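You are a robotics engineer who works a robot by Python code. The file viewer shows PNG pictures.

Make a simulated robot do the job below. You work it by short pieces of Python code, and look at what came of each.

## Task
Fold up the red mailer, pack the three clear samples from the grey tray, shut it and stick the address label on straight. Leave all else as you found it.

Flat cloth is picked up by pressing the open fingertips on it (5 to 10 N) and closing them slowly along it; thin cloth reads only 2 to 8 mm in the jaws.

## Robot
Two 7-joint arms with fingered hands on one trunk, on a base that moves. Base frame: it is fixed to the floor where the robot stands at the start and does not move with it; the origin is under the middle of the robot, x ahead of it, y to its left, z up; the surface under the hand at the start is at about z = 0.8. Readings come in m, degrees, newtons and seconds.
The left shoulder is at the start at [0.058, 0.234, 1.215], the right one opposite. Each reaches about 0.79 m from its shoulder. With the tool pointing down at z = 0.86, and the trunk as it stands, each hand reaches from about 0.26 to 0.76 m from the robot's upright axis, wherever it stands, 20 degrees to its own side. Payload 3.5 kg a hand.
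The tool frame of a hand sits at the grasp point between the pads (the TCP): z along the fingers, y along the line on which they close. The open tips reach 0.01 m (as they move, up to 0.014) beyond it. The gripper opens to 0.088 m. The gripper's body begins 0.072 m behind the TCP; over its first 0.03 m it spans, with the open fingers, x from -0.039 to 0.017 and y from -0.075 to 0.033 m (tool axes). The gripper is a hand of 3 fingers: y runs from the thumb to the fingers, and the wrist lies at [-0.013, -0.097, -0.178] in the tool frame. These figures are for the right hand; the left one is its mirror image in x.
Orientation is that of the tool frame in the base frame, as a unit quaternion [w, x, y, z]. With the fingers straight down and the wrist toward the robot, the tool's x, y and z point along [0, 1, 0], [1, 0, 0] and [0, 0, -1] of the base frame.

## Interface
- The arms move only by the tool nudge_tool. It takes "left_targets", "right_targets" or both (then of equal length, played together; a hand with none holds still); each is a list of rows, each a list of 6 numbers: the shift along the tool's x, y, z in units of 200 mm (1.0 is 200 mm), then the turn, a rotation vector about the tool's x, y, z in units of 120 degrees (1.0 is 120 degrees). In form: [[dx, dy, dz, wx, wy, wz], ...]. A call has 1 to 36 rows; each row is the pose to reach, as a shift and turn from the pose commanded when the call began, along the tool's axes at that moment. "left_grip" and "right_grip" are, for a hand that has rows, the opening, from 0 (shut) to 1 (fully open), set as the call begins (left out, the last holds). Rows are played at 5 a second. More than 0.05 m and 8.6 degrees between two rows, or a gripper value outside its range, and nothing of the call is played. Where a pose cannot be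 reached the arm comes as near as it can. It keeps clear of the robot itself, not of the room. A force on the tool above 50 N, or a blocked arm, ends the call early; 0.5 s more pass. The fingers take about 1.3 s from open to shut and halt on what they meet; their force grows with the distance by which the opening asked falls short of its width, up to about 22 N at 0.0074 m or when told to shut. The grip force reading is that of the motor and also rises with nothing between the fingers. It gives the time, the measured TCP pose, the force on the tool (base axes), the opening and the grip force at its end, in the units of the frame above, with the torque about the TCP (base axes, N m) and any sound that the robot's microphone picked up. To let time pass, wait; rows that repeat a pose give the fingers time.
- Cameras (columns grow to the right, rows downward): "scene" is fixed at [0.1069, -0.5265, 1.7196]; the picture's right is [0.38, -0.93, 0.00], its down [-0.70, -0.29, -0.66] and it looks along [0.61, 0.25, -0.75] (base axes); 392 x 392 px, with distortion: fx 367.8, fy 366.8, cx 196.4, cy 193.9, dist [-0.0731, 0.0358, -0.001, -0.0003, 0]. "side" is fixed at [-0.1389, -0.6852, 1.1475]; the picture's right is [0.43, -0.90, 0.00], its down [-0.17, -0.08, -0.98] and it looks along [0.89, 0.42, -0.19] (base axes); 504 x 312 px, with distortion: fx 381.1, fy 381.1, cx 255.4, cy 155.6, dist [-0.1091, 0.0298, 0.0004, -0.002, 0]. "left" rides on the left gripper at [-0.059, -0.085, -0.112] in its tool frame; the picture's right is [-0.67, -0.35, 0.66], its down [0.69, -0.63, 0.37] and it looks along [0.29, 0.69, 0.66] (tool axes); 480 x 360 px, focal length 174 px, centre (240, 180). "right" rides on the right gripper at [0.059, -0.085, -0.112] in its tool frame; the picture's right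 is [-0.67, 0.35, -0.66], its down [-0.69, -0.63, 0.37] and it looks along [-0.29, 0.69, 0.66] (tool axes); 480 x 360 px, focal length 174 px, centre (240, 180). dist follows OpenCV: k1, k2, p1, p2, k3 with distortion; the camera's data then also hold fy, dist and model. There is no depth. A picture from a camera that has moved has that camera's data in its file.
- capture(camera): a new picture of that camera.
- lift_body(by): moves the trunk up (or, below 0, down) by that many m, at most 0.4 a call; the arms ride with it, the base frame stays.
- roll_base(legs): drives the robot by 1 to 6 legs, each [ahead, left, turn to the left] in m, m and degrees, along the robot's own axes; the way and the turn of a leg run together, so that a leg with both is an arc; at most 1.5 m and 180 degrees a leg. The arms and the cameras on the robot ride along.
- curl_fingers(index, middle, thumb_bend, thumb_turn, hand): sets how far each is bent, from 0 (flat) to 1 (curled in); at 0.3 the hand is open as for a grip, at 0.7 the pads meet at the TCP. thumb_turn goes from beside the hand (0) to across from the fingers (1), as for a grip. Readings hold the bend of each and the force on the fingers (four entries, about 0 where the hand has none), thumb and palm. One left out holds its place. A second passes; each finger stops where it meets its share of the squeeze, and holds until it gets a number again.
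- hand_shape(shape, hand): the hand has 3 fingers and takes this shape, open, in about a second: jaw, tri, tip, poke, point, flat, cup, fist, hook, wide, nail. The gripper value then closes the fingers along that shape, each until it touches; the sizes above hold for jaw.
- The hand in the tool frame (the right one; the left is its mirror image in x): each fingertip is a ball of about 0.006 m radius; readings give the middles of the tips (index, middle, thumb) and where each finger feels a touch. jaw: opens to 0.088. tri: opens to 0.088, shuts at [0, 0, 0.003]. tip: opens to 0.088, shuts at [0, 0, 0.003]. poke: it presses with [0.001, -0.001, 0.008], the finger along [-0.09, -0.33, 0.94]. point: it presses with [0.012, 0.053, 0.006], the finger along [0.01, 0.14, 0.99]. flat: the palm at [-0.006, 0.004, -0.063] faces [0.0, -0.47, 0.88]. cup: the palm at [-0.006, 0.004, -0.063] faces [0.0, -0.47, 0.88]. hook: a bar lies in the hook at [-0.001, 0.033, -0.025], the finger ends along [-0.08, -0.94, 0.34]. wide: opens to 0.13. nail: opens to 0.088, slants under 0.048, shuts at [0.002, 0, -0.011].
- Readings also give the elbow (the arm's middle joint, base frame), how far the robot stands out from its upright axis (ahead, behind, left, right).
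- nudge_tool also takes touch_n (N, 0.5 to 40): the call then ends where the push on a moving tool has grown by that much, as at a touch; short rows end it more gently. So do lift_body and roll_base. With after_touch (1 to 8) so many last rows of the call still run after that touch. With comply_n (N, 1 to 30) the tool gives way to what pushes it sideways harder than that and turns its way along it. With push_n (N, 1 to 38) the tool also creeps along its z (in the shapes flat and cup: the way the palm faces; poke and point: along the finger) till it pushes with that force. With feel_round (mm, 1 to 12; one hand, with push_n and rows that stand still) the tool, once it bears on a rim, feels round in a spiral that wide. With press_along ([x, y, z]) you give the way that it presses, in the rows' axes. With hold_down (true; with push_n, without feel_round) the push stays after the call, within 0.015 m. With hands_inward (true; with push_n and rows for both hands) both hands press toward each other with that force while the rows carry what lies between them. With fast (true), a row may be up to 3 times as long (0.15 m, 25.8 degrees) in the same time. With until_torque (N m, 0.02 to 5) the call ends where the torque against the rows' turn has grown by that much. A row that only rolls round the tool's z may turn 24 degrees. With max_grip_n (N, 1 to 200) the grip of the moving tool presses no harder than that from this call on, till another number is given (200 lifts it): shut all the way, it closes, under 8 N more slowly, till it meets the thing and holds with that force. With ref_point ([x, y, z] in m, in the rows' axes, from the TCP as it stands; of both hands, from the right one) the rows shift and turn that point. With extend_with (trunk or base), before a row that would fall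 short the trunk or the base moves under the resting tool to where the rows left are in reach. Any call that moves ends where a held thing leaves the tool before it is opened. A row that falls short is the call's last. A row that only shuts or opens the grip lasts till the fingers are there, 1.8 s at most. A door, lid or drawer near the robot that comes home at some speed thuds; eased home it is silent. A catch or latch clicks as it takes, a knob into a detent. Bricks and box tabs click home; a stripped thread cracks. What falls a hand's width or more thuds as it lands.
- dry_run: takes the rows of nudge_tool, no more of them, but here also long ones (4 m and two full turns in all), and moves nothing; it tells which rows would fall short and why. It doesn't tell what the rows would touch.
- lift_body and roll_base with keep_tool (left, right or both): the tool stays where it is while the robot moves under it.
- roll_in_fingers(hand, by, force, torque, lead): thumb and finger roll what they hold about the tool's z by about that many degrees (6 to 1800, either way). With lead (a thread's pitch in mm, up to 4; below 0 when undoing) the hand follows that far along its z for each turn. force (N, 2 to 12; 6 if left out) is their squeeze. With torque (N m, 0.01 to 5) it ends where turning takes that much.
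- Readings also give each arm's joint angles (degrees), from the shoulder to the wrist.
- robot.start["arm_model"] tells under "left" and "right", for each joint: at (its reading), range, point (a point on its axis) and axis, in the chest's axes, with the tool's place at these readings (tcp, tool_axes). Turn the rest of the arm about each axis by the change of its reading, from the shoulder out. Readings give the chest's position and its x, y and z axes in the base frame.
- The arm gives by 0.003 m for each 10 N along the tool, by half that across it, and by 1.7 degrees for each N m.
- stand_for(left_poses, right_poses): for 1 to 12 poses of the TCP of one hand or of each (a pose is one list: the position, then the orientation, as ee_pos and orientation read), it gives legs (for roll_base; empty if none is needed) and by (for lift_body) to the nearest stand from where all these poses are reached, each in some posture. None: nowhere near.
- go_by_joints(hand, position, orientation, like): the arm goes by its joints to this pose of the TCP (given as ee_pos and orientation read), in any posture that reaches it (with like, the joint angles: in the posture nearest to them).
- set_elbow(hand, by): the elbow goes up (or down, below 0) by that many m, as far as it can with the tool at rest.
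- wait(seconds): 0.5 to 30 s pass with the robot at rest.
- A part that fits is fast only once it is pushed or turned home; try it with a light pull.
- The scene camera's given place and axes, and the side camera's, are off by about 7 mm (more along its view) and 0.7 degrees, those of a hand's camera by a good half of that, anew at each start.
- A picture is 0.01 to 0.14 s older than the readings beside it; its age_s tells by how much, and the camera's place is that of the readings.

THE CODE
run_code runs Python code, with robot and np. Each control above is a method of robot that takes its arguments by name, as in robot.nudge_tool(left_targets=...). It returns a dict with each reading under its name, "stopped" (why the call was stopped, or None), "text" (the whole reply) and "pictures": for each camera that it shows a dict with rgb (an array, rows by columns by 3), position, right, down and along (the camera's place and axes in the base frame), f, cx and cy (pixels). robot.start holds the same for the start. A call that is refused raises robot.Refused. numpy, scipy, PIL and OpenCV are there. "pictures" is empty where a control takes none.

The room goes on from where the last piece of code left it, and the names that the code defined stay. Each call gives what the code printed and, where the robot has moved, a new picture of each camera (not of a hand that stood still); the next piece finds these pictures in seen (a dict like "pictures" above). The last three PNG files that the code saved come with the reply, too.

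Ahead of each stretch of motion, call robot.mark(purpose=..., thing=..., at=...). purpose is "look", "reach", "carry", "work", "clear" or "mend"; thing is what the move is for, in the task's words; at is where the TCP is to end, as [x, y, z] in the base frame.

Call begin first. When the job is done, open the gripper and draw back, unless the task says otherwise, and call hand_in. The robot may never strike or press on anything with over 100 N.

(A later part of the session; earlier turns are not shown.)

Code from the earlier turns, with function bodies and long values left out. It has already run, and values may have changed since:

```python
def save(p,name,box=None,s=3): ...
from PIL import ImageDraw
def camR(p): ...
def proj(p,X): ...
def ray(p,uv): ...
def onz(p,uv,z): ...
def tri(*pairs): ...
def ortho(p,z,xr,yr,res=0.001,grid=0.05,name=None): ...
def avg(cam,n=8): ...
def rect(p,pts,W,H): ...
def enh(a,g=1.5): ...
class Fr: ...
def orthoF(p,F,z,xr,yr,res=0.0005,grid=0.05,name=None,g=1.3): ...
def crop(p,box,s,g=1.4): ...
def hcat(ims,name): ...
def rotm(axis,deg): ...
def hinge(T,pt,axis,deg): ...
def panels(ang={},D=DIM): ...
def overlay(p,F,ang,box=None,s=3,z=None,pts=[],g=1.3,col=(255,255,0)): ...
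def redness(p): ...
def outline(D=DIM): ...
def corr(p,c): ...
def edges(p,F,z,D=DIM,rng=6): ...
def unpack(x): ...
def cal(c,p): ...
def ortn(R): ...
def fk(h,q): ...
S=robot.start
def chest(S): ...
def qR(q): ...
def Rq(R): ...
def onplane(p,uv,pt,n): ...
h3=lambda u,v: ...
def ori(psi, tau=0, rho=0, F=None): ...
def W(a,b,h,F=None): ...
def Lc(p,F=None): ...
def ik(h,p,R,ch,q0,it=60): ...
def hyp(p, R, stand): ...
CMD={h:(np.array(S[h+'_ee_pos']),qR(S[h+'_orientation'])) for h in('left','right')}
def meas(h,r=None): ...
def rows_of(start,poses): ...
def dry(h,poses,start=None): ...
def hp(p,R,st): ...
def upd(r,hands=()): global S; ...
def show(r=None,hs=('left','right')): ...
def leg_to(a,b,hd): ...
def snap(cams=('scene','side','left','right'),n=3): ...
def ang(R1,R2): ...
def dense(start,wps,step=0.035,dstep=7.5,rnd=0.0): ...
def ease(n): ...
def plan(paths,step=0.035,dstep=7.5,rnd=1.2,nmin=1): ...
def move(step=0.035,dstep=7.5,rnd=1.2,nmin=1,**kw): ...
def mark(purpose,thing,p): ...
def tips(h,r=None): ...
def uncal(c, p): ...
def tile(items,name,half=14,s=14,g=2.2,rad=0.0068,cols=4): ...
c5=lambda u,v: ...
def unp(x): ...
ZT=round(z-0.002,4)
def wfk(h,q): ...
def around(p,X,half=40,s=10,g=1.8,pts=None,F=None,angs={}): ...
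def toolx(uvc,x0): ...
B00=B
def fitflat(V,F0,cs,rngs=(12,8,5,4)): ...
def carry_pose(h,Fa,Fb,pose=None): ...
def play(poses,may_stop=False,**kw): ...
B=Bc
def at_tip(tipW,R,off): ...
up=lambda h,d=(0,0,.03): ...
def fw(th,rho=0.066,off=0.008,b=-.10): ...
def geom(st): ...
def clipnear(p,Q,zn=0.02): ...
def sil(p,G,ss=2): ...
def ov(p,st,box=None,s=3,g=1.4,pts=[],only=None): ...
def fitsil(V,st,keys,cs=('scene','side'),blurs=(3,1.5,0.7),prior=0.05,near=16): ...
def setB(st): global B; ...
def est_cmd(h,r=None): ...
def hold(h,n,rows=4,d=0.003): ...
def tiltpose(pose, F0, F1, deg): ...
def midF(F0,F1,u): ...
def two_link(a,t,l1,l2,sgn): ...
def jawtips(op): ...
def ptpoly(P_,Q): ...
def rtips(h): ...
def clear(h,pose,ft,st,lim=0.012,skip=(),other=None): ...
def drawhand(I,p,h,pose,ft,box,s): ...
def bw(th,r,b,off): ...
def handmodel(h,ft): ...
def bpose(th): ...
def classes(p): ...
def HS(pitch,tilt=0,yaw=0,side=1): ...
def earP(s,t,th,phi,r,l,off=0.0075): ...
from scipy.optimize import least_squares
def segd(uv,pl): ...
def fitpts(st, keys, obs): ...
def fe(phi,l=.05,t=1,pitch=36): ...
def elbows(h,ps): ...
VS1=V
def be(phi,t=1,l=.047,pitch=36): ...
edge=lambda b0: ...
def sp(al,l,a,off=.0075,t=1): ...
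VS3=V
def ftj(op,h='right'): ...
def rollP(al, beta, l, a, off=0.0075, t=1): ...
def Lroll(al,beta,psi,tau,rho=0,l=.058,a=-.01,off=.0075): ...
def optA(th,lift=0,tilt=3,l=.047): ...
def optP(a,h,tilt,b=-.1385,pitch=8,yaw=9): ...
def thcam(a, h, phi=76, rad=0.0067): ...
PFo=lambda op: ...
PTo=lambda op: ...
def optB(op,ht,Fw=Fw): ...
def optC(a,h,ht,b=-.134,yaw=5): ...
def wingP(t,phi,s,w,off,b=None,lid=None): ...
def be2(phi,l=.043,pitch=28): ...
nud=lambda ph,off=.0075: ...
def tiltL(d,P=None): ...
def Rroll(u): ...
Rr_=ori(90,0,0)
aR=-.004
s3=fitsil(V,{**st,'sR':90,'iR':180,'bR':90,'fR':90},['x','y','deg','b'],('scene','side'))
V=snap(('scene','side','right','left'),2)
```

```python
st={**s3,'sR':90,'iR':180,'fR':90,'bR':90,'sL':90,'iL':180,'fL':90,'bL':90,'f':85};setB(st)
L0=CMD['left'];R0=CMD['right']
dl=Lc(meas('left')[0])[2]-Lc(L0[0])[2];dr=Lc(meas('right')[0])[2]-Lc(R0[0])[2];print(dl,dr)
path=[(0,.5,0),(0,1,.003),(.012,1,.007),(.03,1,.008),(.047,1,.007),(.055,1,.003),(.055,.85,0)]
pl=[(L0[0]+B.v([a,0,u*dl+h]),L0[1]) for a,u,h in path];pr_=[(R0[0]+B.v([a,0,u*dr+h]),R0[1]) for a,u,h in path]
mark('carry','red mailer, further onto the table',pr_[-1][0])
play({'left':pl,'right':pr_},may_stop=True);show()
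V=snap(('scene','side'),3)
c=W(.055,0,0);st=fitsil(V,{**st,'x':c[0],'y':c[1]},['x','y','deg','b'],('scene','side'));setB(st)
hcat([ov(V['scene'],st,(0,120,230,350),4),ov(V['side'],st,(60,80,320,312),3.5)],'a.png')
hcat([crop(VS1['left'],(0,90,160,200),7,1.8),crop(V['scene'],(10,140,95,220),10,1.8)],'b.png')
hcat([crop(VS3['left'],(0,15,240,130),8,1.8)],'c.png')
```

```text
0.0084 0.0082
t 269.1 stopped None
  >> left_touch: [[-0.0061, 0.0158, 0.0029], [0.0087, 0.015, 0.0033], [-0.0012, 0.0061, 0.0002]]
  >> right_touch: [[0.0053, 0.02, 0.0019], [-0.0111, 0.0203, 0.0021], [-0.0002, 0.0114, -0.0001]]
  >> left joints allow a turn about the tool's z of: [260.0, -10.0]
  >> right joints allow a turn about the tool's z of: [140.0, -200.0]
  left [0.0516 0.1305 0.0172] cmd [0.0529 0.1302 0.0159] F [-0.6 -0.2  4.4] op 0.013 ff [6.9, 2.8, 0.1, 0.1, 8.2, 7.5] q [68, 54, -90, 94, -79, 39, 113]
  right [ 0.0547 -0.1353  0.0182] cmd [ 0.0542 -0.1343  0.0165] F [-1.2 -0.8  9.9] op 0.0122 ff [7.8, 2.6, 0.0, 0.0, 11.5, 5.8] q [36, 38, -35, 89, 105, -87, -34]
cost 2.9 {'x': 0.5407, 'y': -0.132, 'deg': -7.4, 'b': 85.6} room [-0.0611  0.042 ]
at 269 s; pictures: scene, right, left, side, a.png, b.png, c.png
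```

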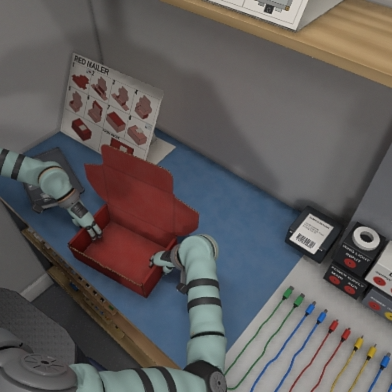

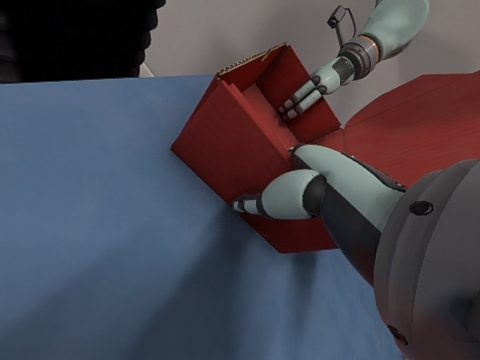

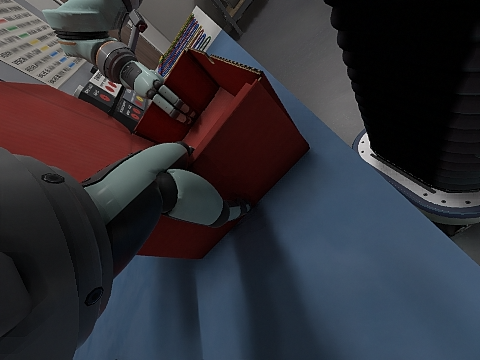

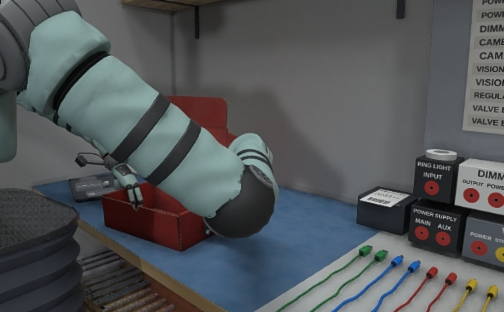

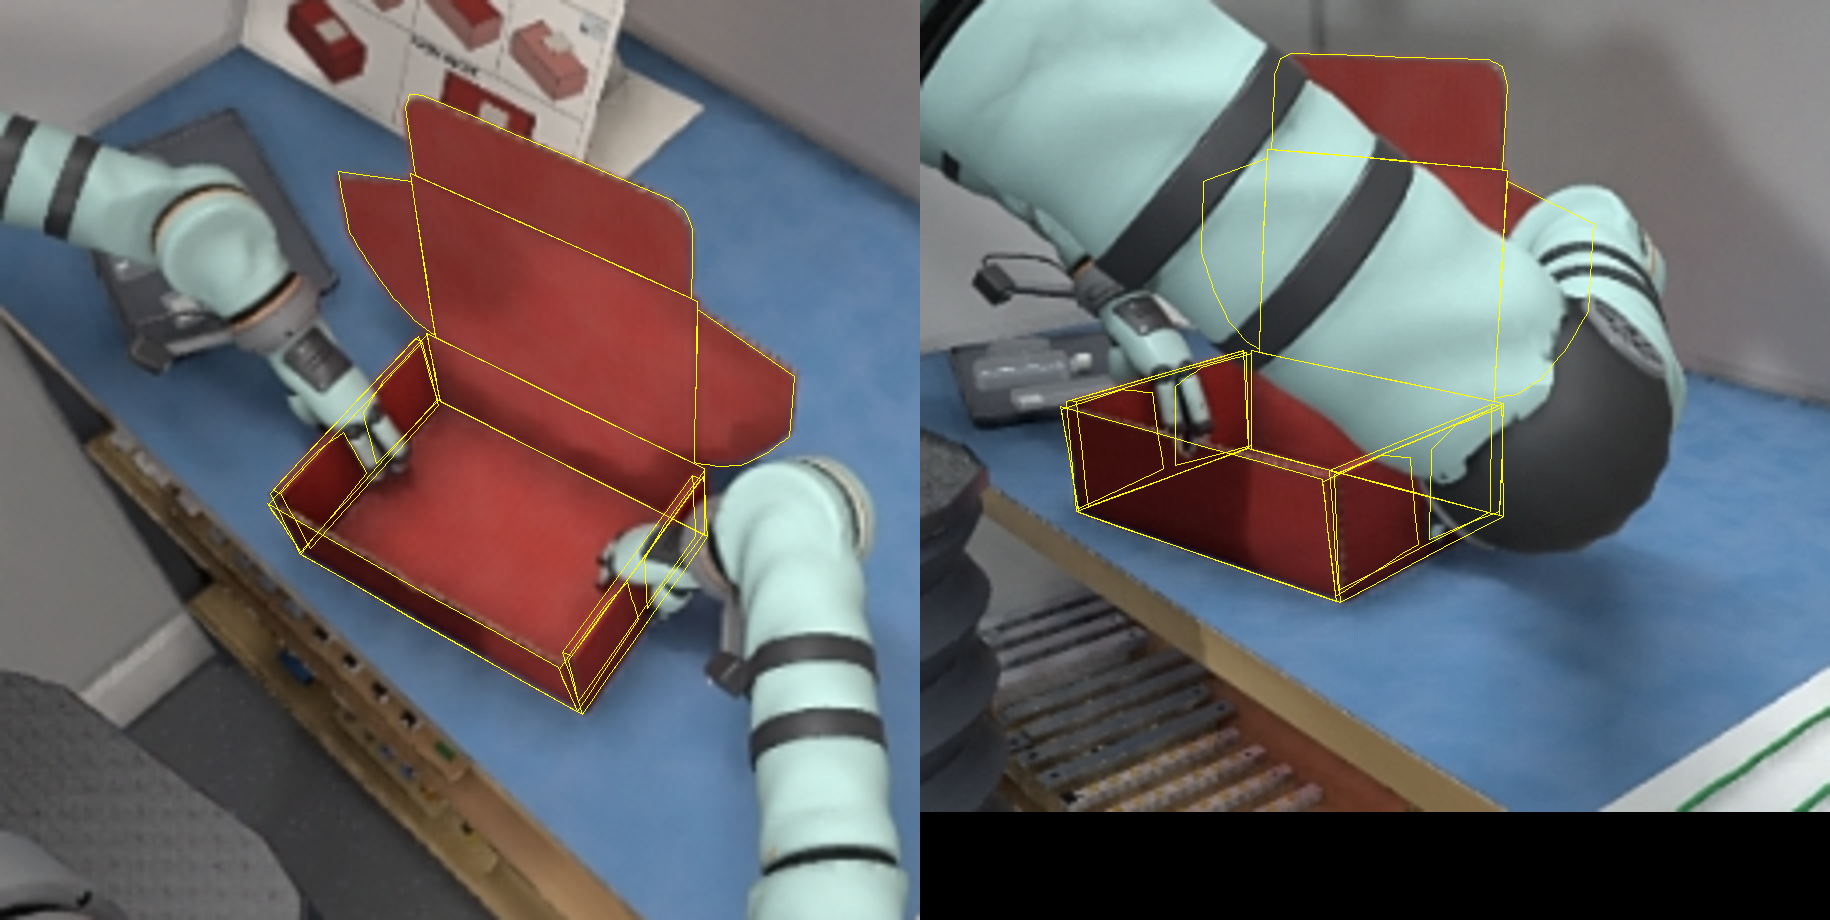

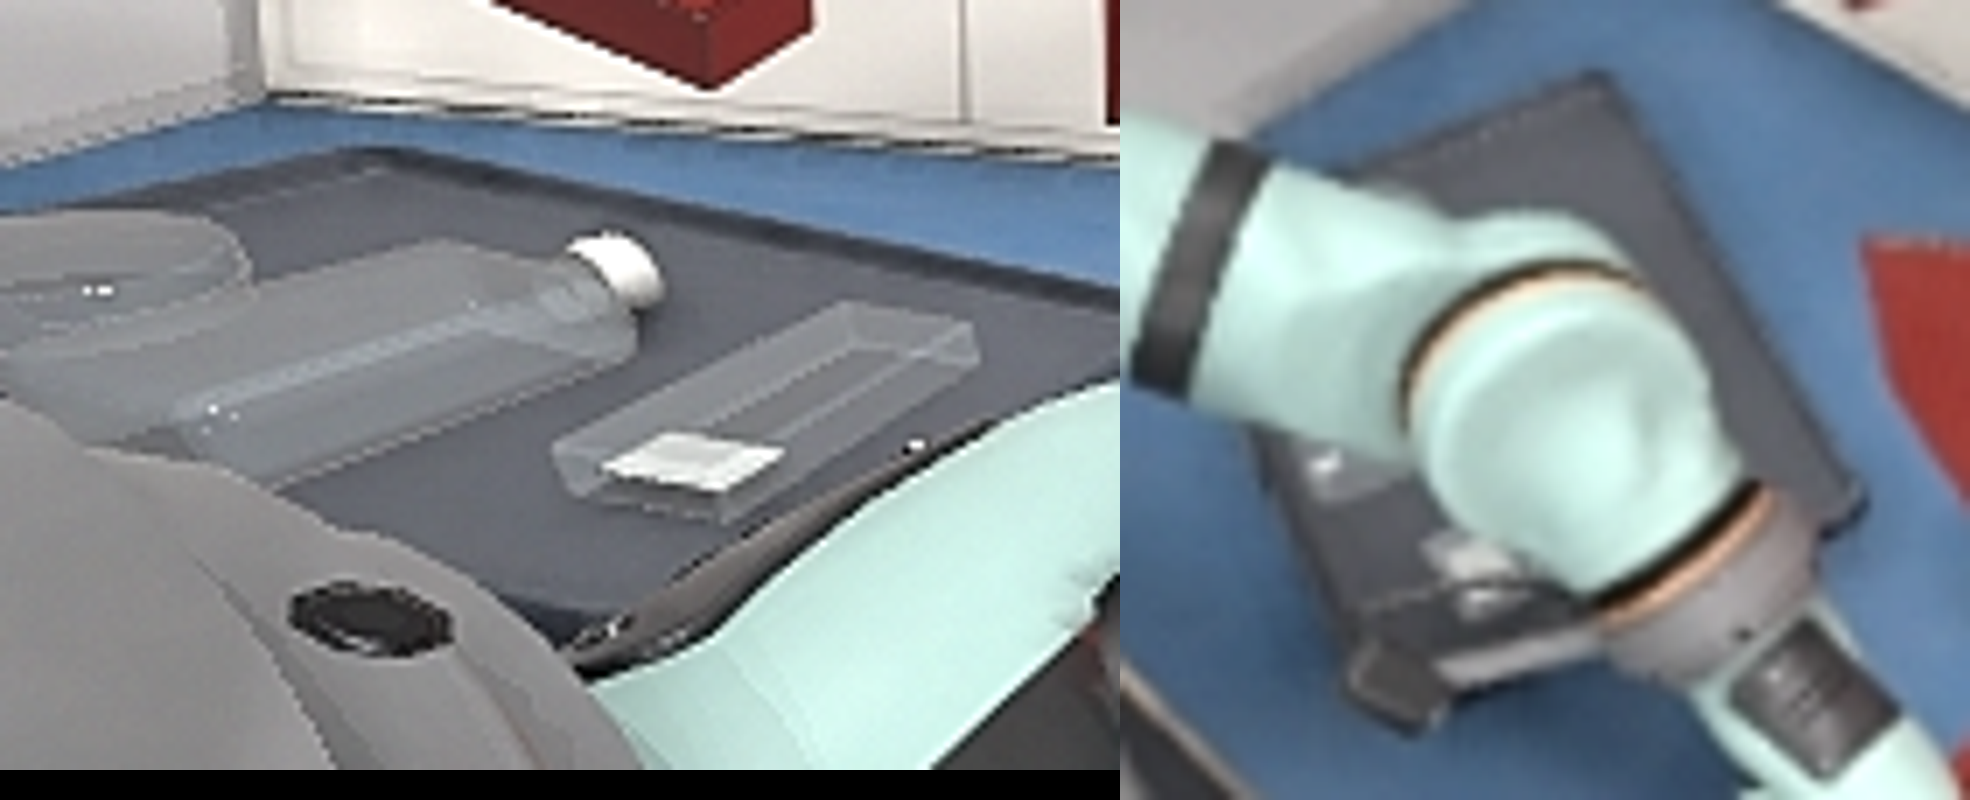

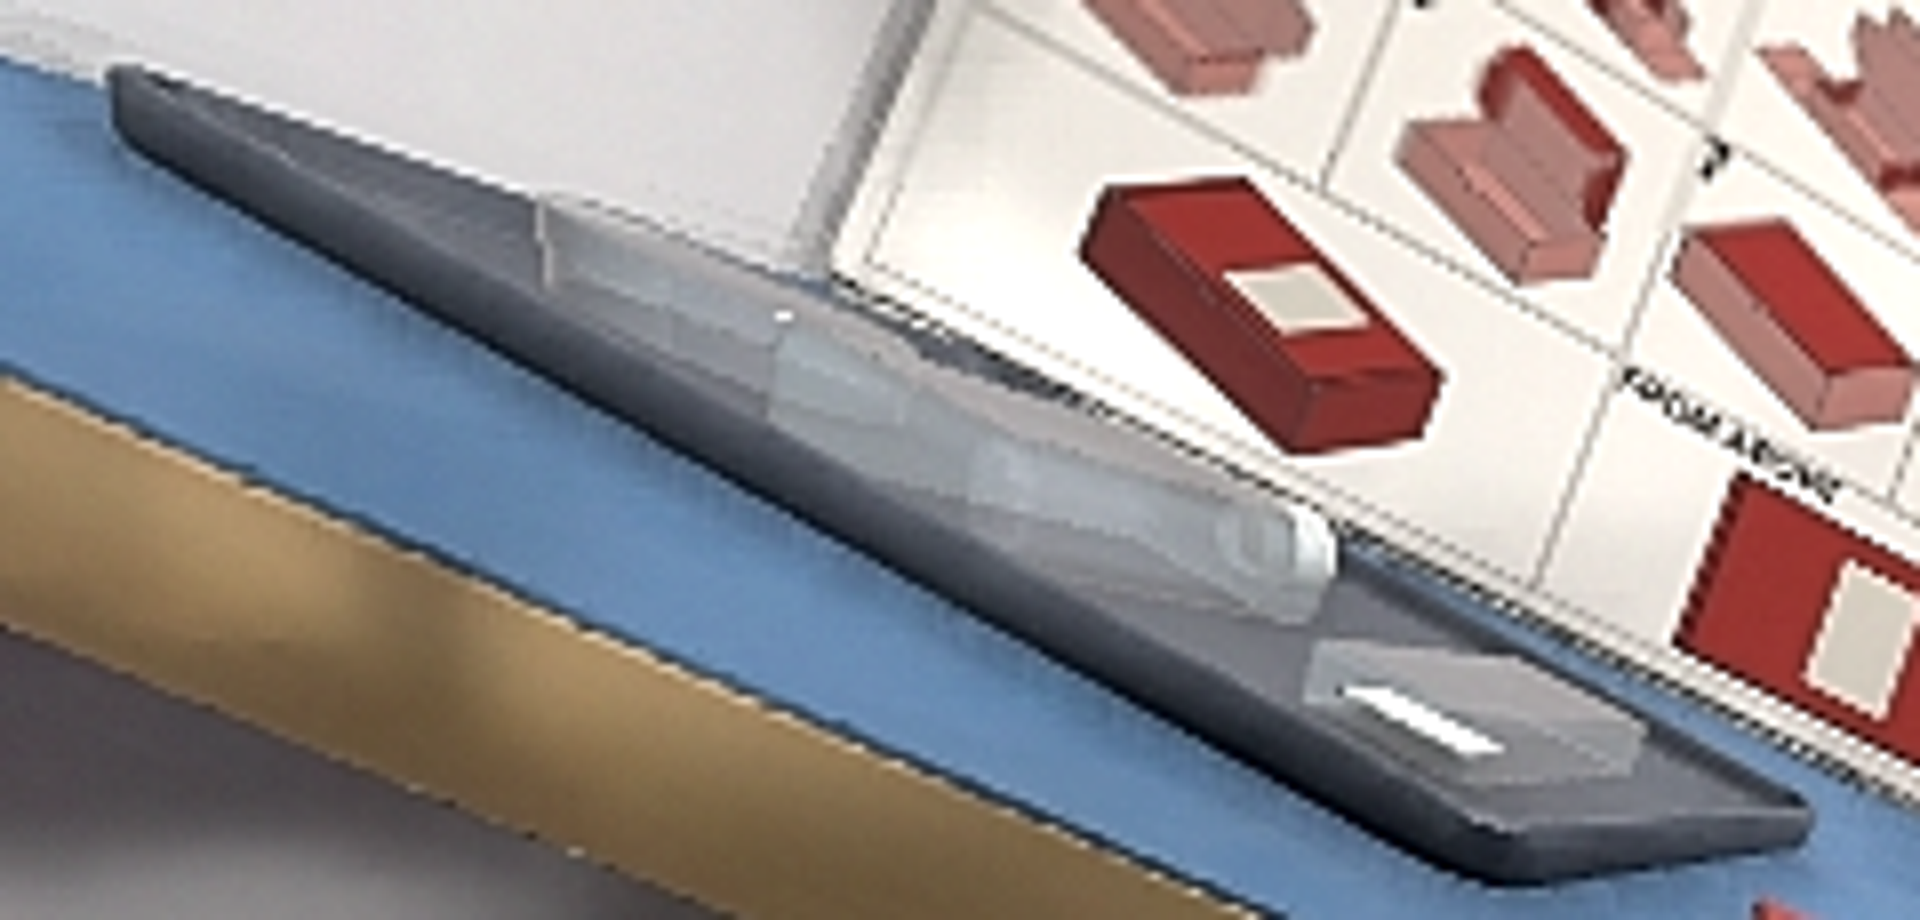

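```python
def cpx(box,s): return lambda X,Y:np.array([X/s-.5+box[0],Y/s-.5+box[1]])
c1=cpx((0,90),7);c3=cpx((0,15),8)
def cub(v):
    a,b,d,L,Wd,H,z0=v;F=B00.R@rotm([0,0,1],d);c=B00.w([a,b,ZT+z0])
    return {n:c+F@np.array([sx*L/2,sy*Wd/2,sz*H]) for n,(sx,sy,sz) in dict(nlt=(-1,1,1),nlb=(-1,1,0),nrb=(-1,-1,0),nrt=(-1,-1,1),frb=(1,-1,0),frt=(1,-1,1),flt=(1,1,1),flb=(1,1,0)).items()}
def drawcub(p,v,box,s,g=1.8,extra=[]):
    I=crop(p,box,s,g);d=ImageDraw.Draw(I);cv=lambda X:tuple((proj(p,X)+.5-np.array(box[:2]))*s)
    for vv in v:
        C=cub(vv)
        for a,b in['nlt nlb'.split(),'nrt nrb'.split(),'frt frb'.split(),'flt flb'.split(),'nlt nrt'.split(),'nrt frt'.split(),'frt flt'.split(),'flt nlt'.split(),'nlb nrb'.split(),'nrb frb'.split()]: d.line([cv(C[a]),cv(C[b])],fill=(255,255,0))
    for pl in extra: d.line([cv(x) for x in pl],fill=(0,255,255))
    return I
hcat([crop(VS1['scene'],(10,140,95,220),12,1.8),crop(V['side'],(62,172,122,207),16,1.8)],'a.png')
```

```text
at 269 s; pictures: a.png
```

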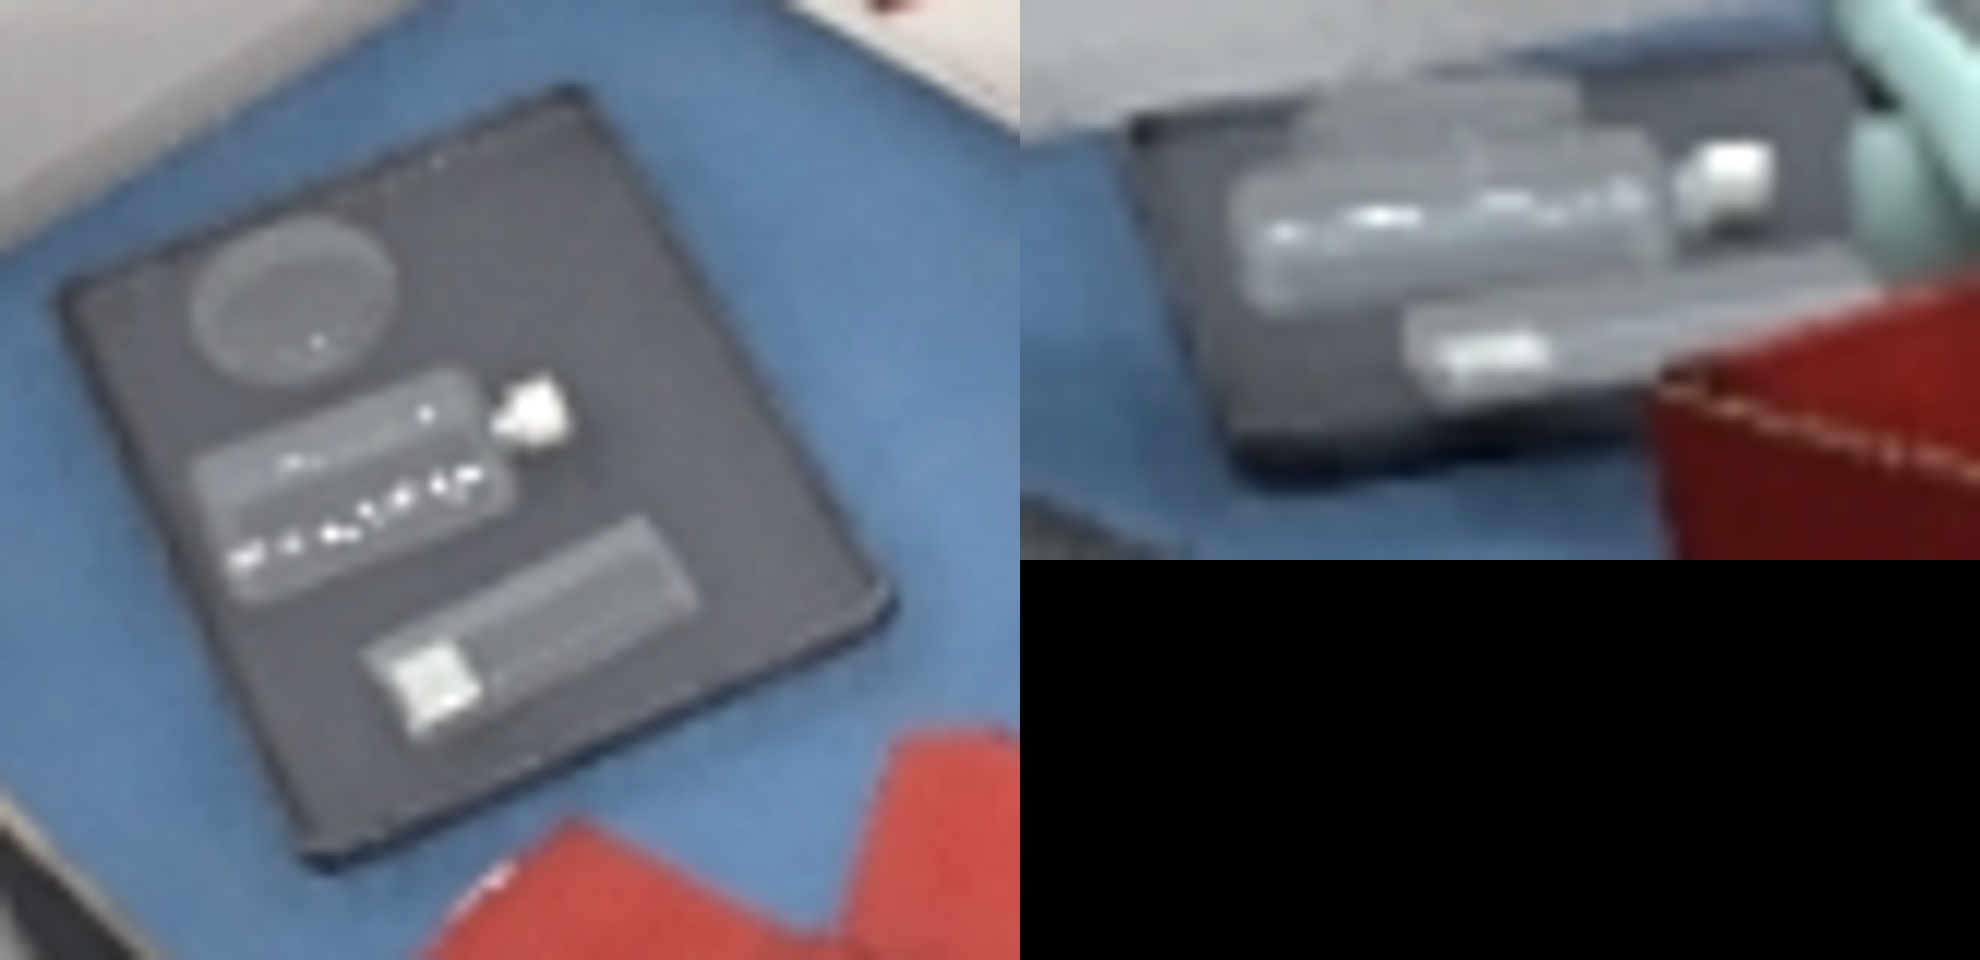

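```python
cs_=cpx((10,140),12);cd=lambda X,Y:cpx((62,172),16)(X-1020,Y)
P1,P3,PS,PD=VS1['left'],VS3['left'],VS1['scene'],V['side']
def fitcub(v0,obs,z0=.0025):
    f=lambda v:np.concatenate([proj(p,cub(list(v)+[z0])[n])-uv for p,n,uv in obs])
    r=least_squares(f,v0,x_scale=[.01,.01,5,.01,.01,.01],loss='soft_l1');print(r.x.round(4),'rms',np.sqrt(np.mean(r.fun**2)).round(2));return list(r.x)+[z0]
SL=fitcub([-.037,.39,-14,.08,.03,.011],[(P1,'nlt',c1(555,440)),(P1,'nlb',c1(575,495)),(P1,'nrb',c1(725,522)),(P1,'frb',c1(980,365)),(P1,'frt',c1(970,322)),(P1,'flt',c1(845,302)),
 (P3,'nlt',c3(1312,643)),(P3,'flt',c3(1530,655)),(P3,'frt',c3(1645,728)),(P3,'frb',c3(1638,775)),(P3,'nlb',c3(1302,695)),
 (PS,'nlt',cs_(360,652)),(PS,'flt',cs_(643,513)),(PS,'frb',cs_(703,607)),(PS,'nrb',cs_(420,750)),(PD,'nlt',cd(1402,315)),(PD,'nrb',cd(1445,412))])
FL=fitcub([-.05,.475,-20,.08,.045,.025],[(P1,'flt',c1(435,237)),(P1,'frb',c1(642,352)),(P1,'nrt',c1(175,408)),
 (P3,'nlt',c3(778,330)),(P3,'nrt',c3(965,445)),(P3,'frb',c3(1305,632)),(P3,'nlb',c3(765,425)),
 (PS,'nlt',cs_(183,463)),(PS,'flt',cs_(463,357)),(PS,'frb',cs_(525,502)),(PS,'nrb',cs_(240,612)),(PD,'nlt',cd(1228,180)),(PD,'nrb',cd(1258,320)),(PD,'flt',cd(1650,125)),(PD,'frb',cd(1678,268))])
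cap=tri((P1,c1(617,270)),(P3,c3(1305,547)),(PS,cs_(540,410)),(PD,cd(1738,180)));print(cap)
def circ(v,top,n=60):
    a,b,r,H=v;t=np.linspace(0,2*np.pi,n);return B00.w(np.c_[a+r*np.cos(t),b+r*np.sin(t),np.full(n,ZT+.0025+H*top)])
ob=[(PS,1,cs_(*q)) for q in[(192,300),(230,240),(310,212),(385,245)]]+[(PS,0,cs_(*q)) for q in[(215,360),(290,386),(370,345)]]+[(P1,1,c1(*q)) for q in[(20,214),(90,210),(190,222),(235,243)]]+[(P1,0,c1(*q)) for q in[(240,297),(130,322)]]+[(P3,1,c3(*q)) for q in[(537,198),(600,203),(780,270),(915,345)]]+[(P3,0,c3(*q)) for q in[(548,290),(700,370)]]+[(PD,1,cd(*q)) for q in[(1310,105),(1440,78),(1578,92)]]
r=least_squares(lambda v:[segd(uv,proj(p,circ(v,t))) for p,t,uv in ob],[0,.55,.03,.017],x_scale=.01,loss='soft_l1');DI=r.x;print(DI.round(4),np.abs(r.fun).round(1))
ex=[circ(DI,0),circ(DI,1)]
hcat([drawcub(P1,[SL,FL],(0,90,160,200),6,extra=ex),drawcub(PS,[SL,FL],(10,140,95,220),10,extra=ex)],'a.png')
hcat([drawcub(P3,[SL,FL],(0,15,240,130),8,extra=ex)],'b.png')
```

```text
[-3.62000e-02  3.98800e-01 -1.51066e+01  8.30000e-02  3.18000e-02
  1.15000e-02] rms 0.44
[-3.48000e-02  4.81700e-01 -2.15504e+01  8.02000e-02  4.42000e-02
  1.87000e-02] rms 0.93
(array([0.72355829, 0.24647056, 0.8172266 ]), [0.0002, 0.0013, 0.0007, 0.0005])
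[0.0014 0.561  0.0284 0.0135] [0.2 0.3 0.2 0.1 0.2 0.8 0.1 0.1 0.1 0.8 0.9 2.1 3.4 0.1 0.4 0.8 0.4 0.
 0.6 0.1 0.4 0.4]
at 269 s; pictures: a.png, b.png
```

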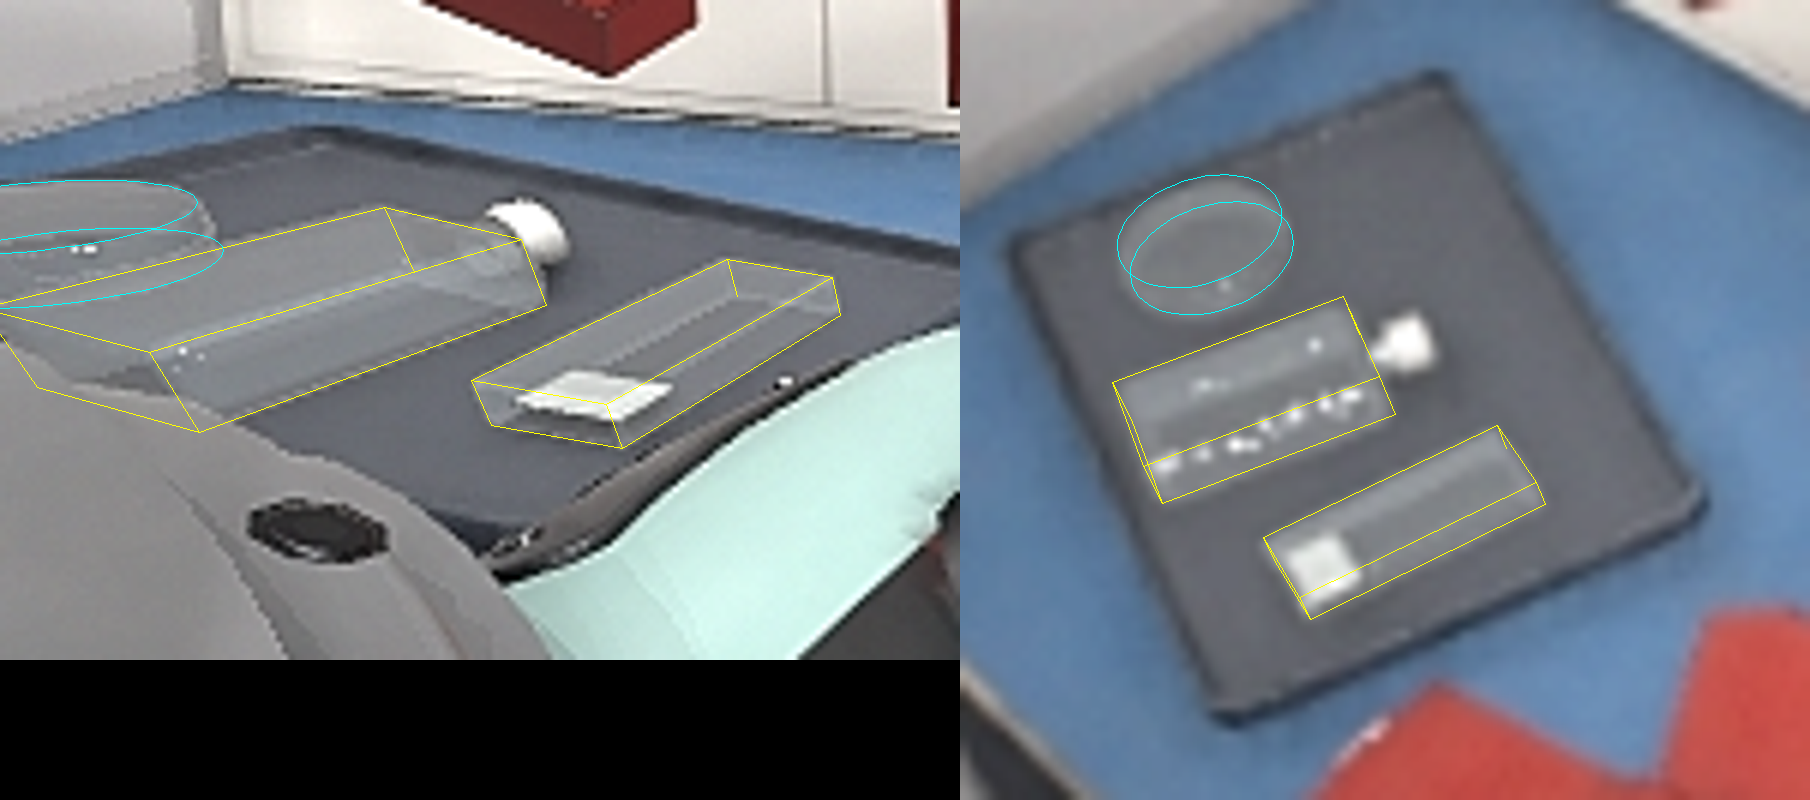

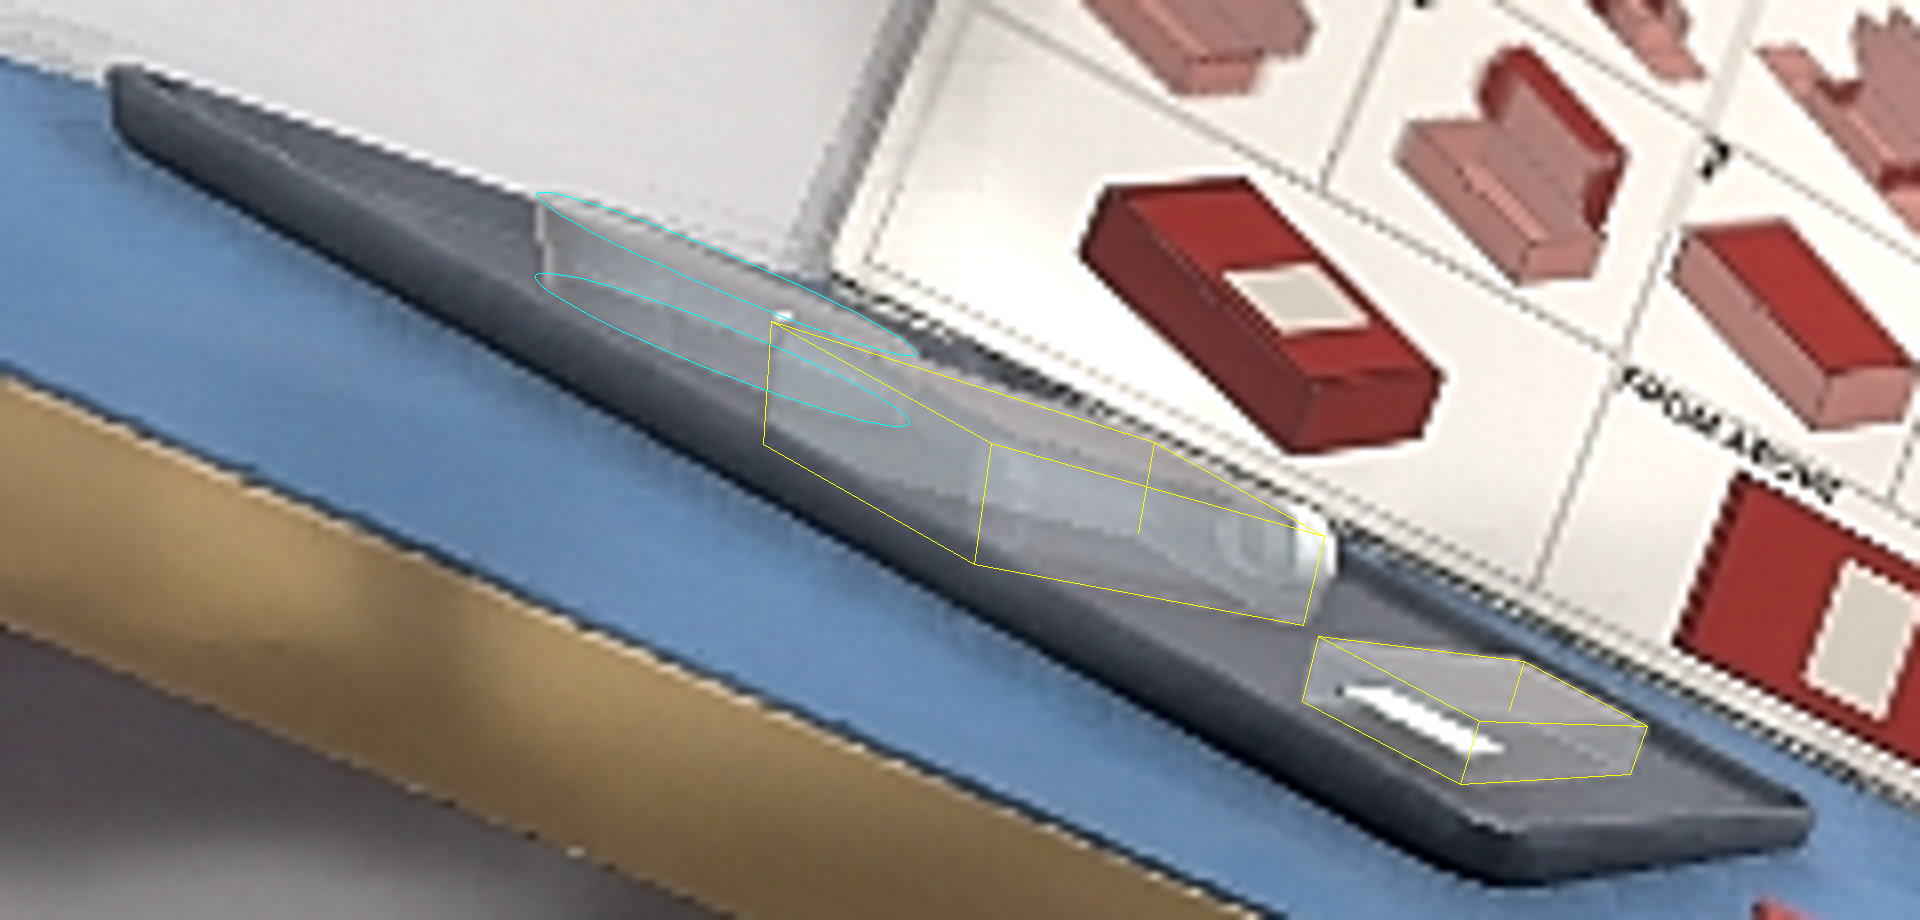

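```python
HT=.0135
def gp(a,b,psi,h=HT,dx=0):
    R=ori(psi,0,0,B00);p=B00.w([a,b,ZT+h]);return (p+R@np.array([dx,0,0]),R)
Gs=gp(SL[0],SL[1],SL[2]-90,dx=-.001);Gf=gp(FL[0],FL[1],FL[2]-90,h=.0165,dx=.002);Gd=gp(DI[0],DI[1],5,dx=-.001)
Ps=(W(.02,-.007,.0145),ori(-90));Pf=(W(.003,.05,.0175),ori(-90));Pd=(W(-.012,-.056,.0145),ori(-12))
RHs=(meas('right'),rtips('right'))
for n,P,op in(('slide',Ps,.04),('flask',Pf,.052),('dish',Pd,.066)): print(n,clear('left',P,ftj(op),st,lim=.022,other=RHs,skip=('floor','table')))
CMD['left']=est_cmd('left');c0=CMD['left']
lift=lambda P,h:(np.r_[P[0][:2],ZT+h],P[1])
for n,G,P in(('slide',Gs,Ps),('flask',Gf,Pf),('dish',Gd,Pd)):
    ps=plan({'left':[lift(c0,.11),lift(G,.08),G]},step=.045,dstep=8)['left'];E=elbows('left',ps)
    print(n,len(ps),'elbow',B00.l(E[-1][0]).round(3),max(B00.l(e[0])[1] for e in E).round(3),E[-1][1].round(),'wrist',B00.l(G[0]+G[1]@[.013,-.097,-.178]).round(3),dry('left',ps)['text'][:60])
ps_=V['scene'];print([B00.l(onz(ps_,np.array(uv),ZT)).round(3) for uv in[(60,131),(0,163),(142,177)]])
```

```text
slide {'wrist/lid': 14, 'collar/lid': 18, 'wrist/wL': 17, 'index/otherhand': 21, 'indextip/otherhand': 21}
flask {'thenar/fL': 17, 'thumb/fL': 19, 'thenar/bL': 15, 'thumb/bL': 17, 'thenar/sL': 17, 'thumb/sL': 19, 'thenar/rL': 12, 'thumb/rL': 14, 'thenar/iL': 11, 'thumb/iL': 13, 'thumbtip/iL': 20}
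dish {'thenar/f': 18, 'thumb/f': 16, 'thumbtip/f': 16, 'palm/otherhand': 17, 'index/otherhand': 9, 'indextip/otherhand': 15}
slide 10 elbow [-0.248  0.425  1.123] 0.478 [ 66.  49. -90.  36. -68.  96.  26.] wrist [0.001 0.489 0.993] every row is in reach
left fingertips at the last pose, as n
flask 12 elbow [-0.23   0.389  1.102] 0.481 [  67.   40. -103.    7.  -66.  116.   -4.] wrist [0.015 0.566 0.996] left hand would fall short: row 10, 11, 12 (row 10: the arm 
dish 16 elbow [-0.325  0.5    1.154] 0.52 [ 59.  69. -89.  59. -72.  20. 165.] wrist [-0.096  0.564  0.993] every row is in reach
left fingertips at the last pose, as n
[array([0.179, 0.644, 0.801]), array([-0.069,  0.675,  0.801]), array([0.197, 0.22 , 0.801])]
at 269 s; pictures: scene, side
```

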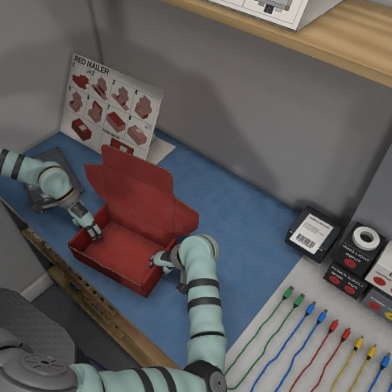

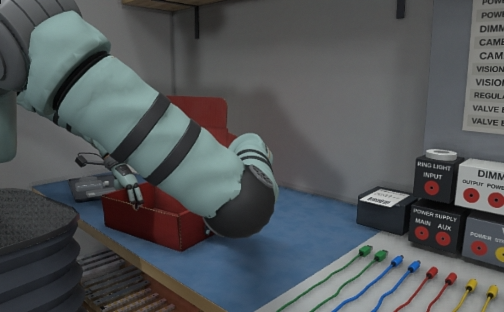

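```python
import inspect
show()
print(S['robot x, y, heading'],S['chest position'],S.get('chest axes'))
print(st)
V=snap()
hcat([crop(V['scene'],(0,0,392,392),2.2),crop(V['side'],(0,0,504,312),2)],'a.png')
hcat([crop(V['left'],(0,0,480,360),2),crop(V['right'],(0,0,480,360),2)],'b.png')
print(SL,FL,DI,HT)
for n,P in dict(Gs=Gs,Gf=Gf,Gd=Gd,Ps=Ps,Pf=Pf,Pd=Pd).items(): print(n,Lc(P[0]),Lc(P[0],B00))
print([k for k in S.keys()])
```

```text
t 269.1 stopped None
  >> left_touch: [[-0.0061, 0.0158, 0.0029], [0.0087, 0.015, 0.0033], [-0.0012, 0.0061, 0.0002]]
  >> right_touch: [[0.0053, 0.02, 0.0019], [-0.0111, 0.0203, 0.0021], [-0.0002, 0.0114, -0.0001]]
  >> left joints allow a turn about the tool's z of: [260.0, -10.0]
  >> right joints allow a turn about the tool's z of: [140.0, -200.0]
  left [-0.0034  0.1289  0.0172] cmd [-0.0034  0.1289  0.0159] F [-0.6 -0.2  4.4] op 0.013 ff [6.9, 2.8, 0.1, 0.1, 8.2, 7.5] q [68, 54, -90, 94, -79, 39, 113]
  right [-0.0015 -0.1368  0.0182] cmd [-0.0019 -0.1358  0.0165] F [-1.2 -0.8  9.9] op 0.0122 ff [7.8, 2.6, 0.0, 0.0, 11.5, 5.8] q [36, 38, -35, 89, 105, -87, -34]
[0.1054, -0.0533, -9.6] [0.1034, -0.0552, 1.202] [[0.9822, -0.1667, -0.0868], [0.1673, 0.9859, -0.0004], [0.0856, -0.0142, 0.9962]]
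{'x': np.float64(0.5406890203427758), 'y': np.float64(-0.13198575709491778), 'deg': np.float64(-7.398396578172651), 'f': 85, 'pitch': 0, 'z': 0, 'b': np.float64(85.5544838229772), 'roll': 0, 'fR': 90, 'fL': 90, 'wR': np.float64(-1.6248166906918033), 'lid': np.float64(-2.046612243265418), 'bR': 90, 'bL': 90, 'sL': 90, 'iL': 180, 'sR': 90, 'iR': 180}
[np.float64(-0.03616929008722783), np.float64(0.3988456794743459), np.float64(-15.106566327632411), np.float64(0.083032052169713), np.float64(0.031813272504219295), np.float64(0.011470318178891546), 0.0025] [np.float64(-0.03477465461376612), np.float64(0.4816591413695312), np.float64(-21.55035176026384), np.float64(0.08021918242246434), np.float64(0.0441629151113726), np.float64(0.018721475006374097), 0.0025] [0.00138547 0.56096268 0.02842033 0.01348105] 0.0135
Gs [0.0748 0.35   0.0135] [-0.0371  0.3991  0.0135]
Gf [0.0906 0.4303 0.0165] [-0.0329  0.4809  0.0165]
Gd [0.136  0.5037 0.0135] [0.0015 0.56   0.0135]
Ps [ 0.02   -0.007   0.0145] [-0.0403  0.038   0.0145]
Pf [0.003  0.05   0.0175] [-0.0653  0.092   0.0175]
Pd [-0.012  -0.056   0.0145] [-0.065  -0.0151  0.0145]
['stopped', 'text', 'time_s', 'left_ee_pos', 'left_orientation', 'left_ft_force', 'left_ft_torque', 'left_opening', 'left_gripper_force', 'left_shape', 'left_bend', 'left_finger forces', 'left_fingertips', 'left_touch', 'left_joint angles', 'left_elbow', 'right_ee_pos', 'right_orientation', 'right_ft_force', 'right_ft_torque', 'right_opening', 'right_gripper_force', 'right_shape', 'right_bend', 'right_finger forces', 'right_fingertips', 'right_touch', 'right_joint angles', 'right_elbow', "left joints allow a turn about the tool's z of", "right joints allow a turn about the tool's z of", 'trunk travel left (down, up)', 'robot x, y, heading', 'stands out', 'chest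 position', 'chest axes', 'pictures']
at 269 s; pictures: a.png, b.png
```

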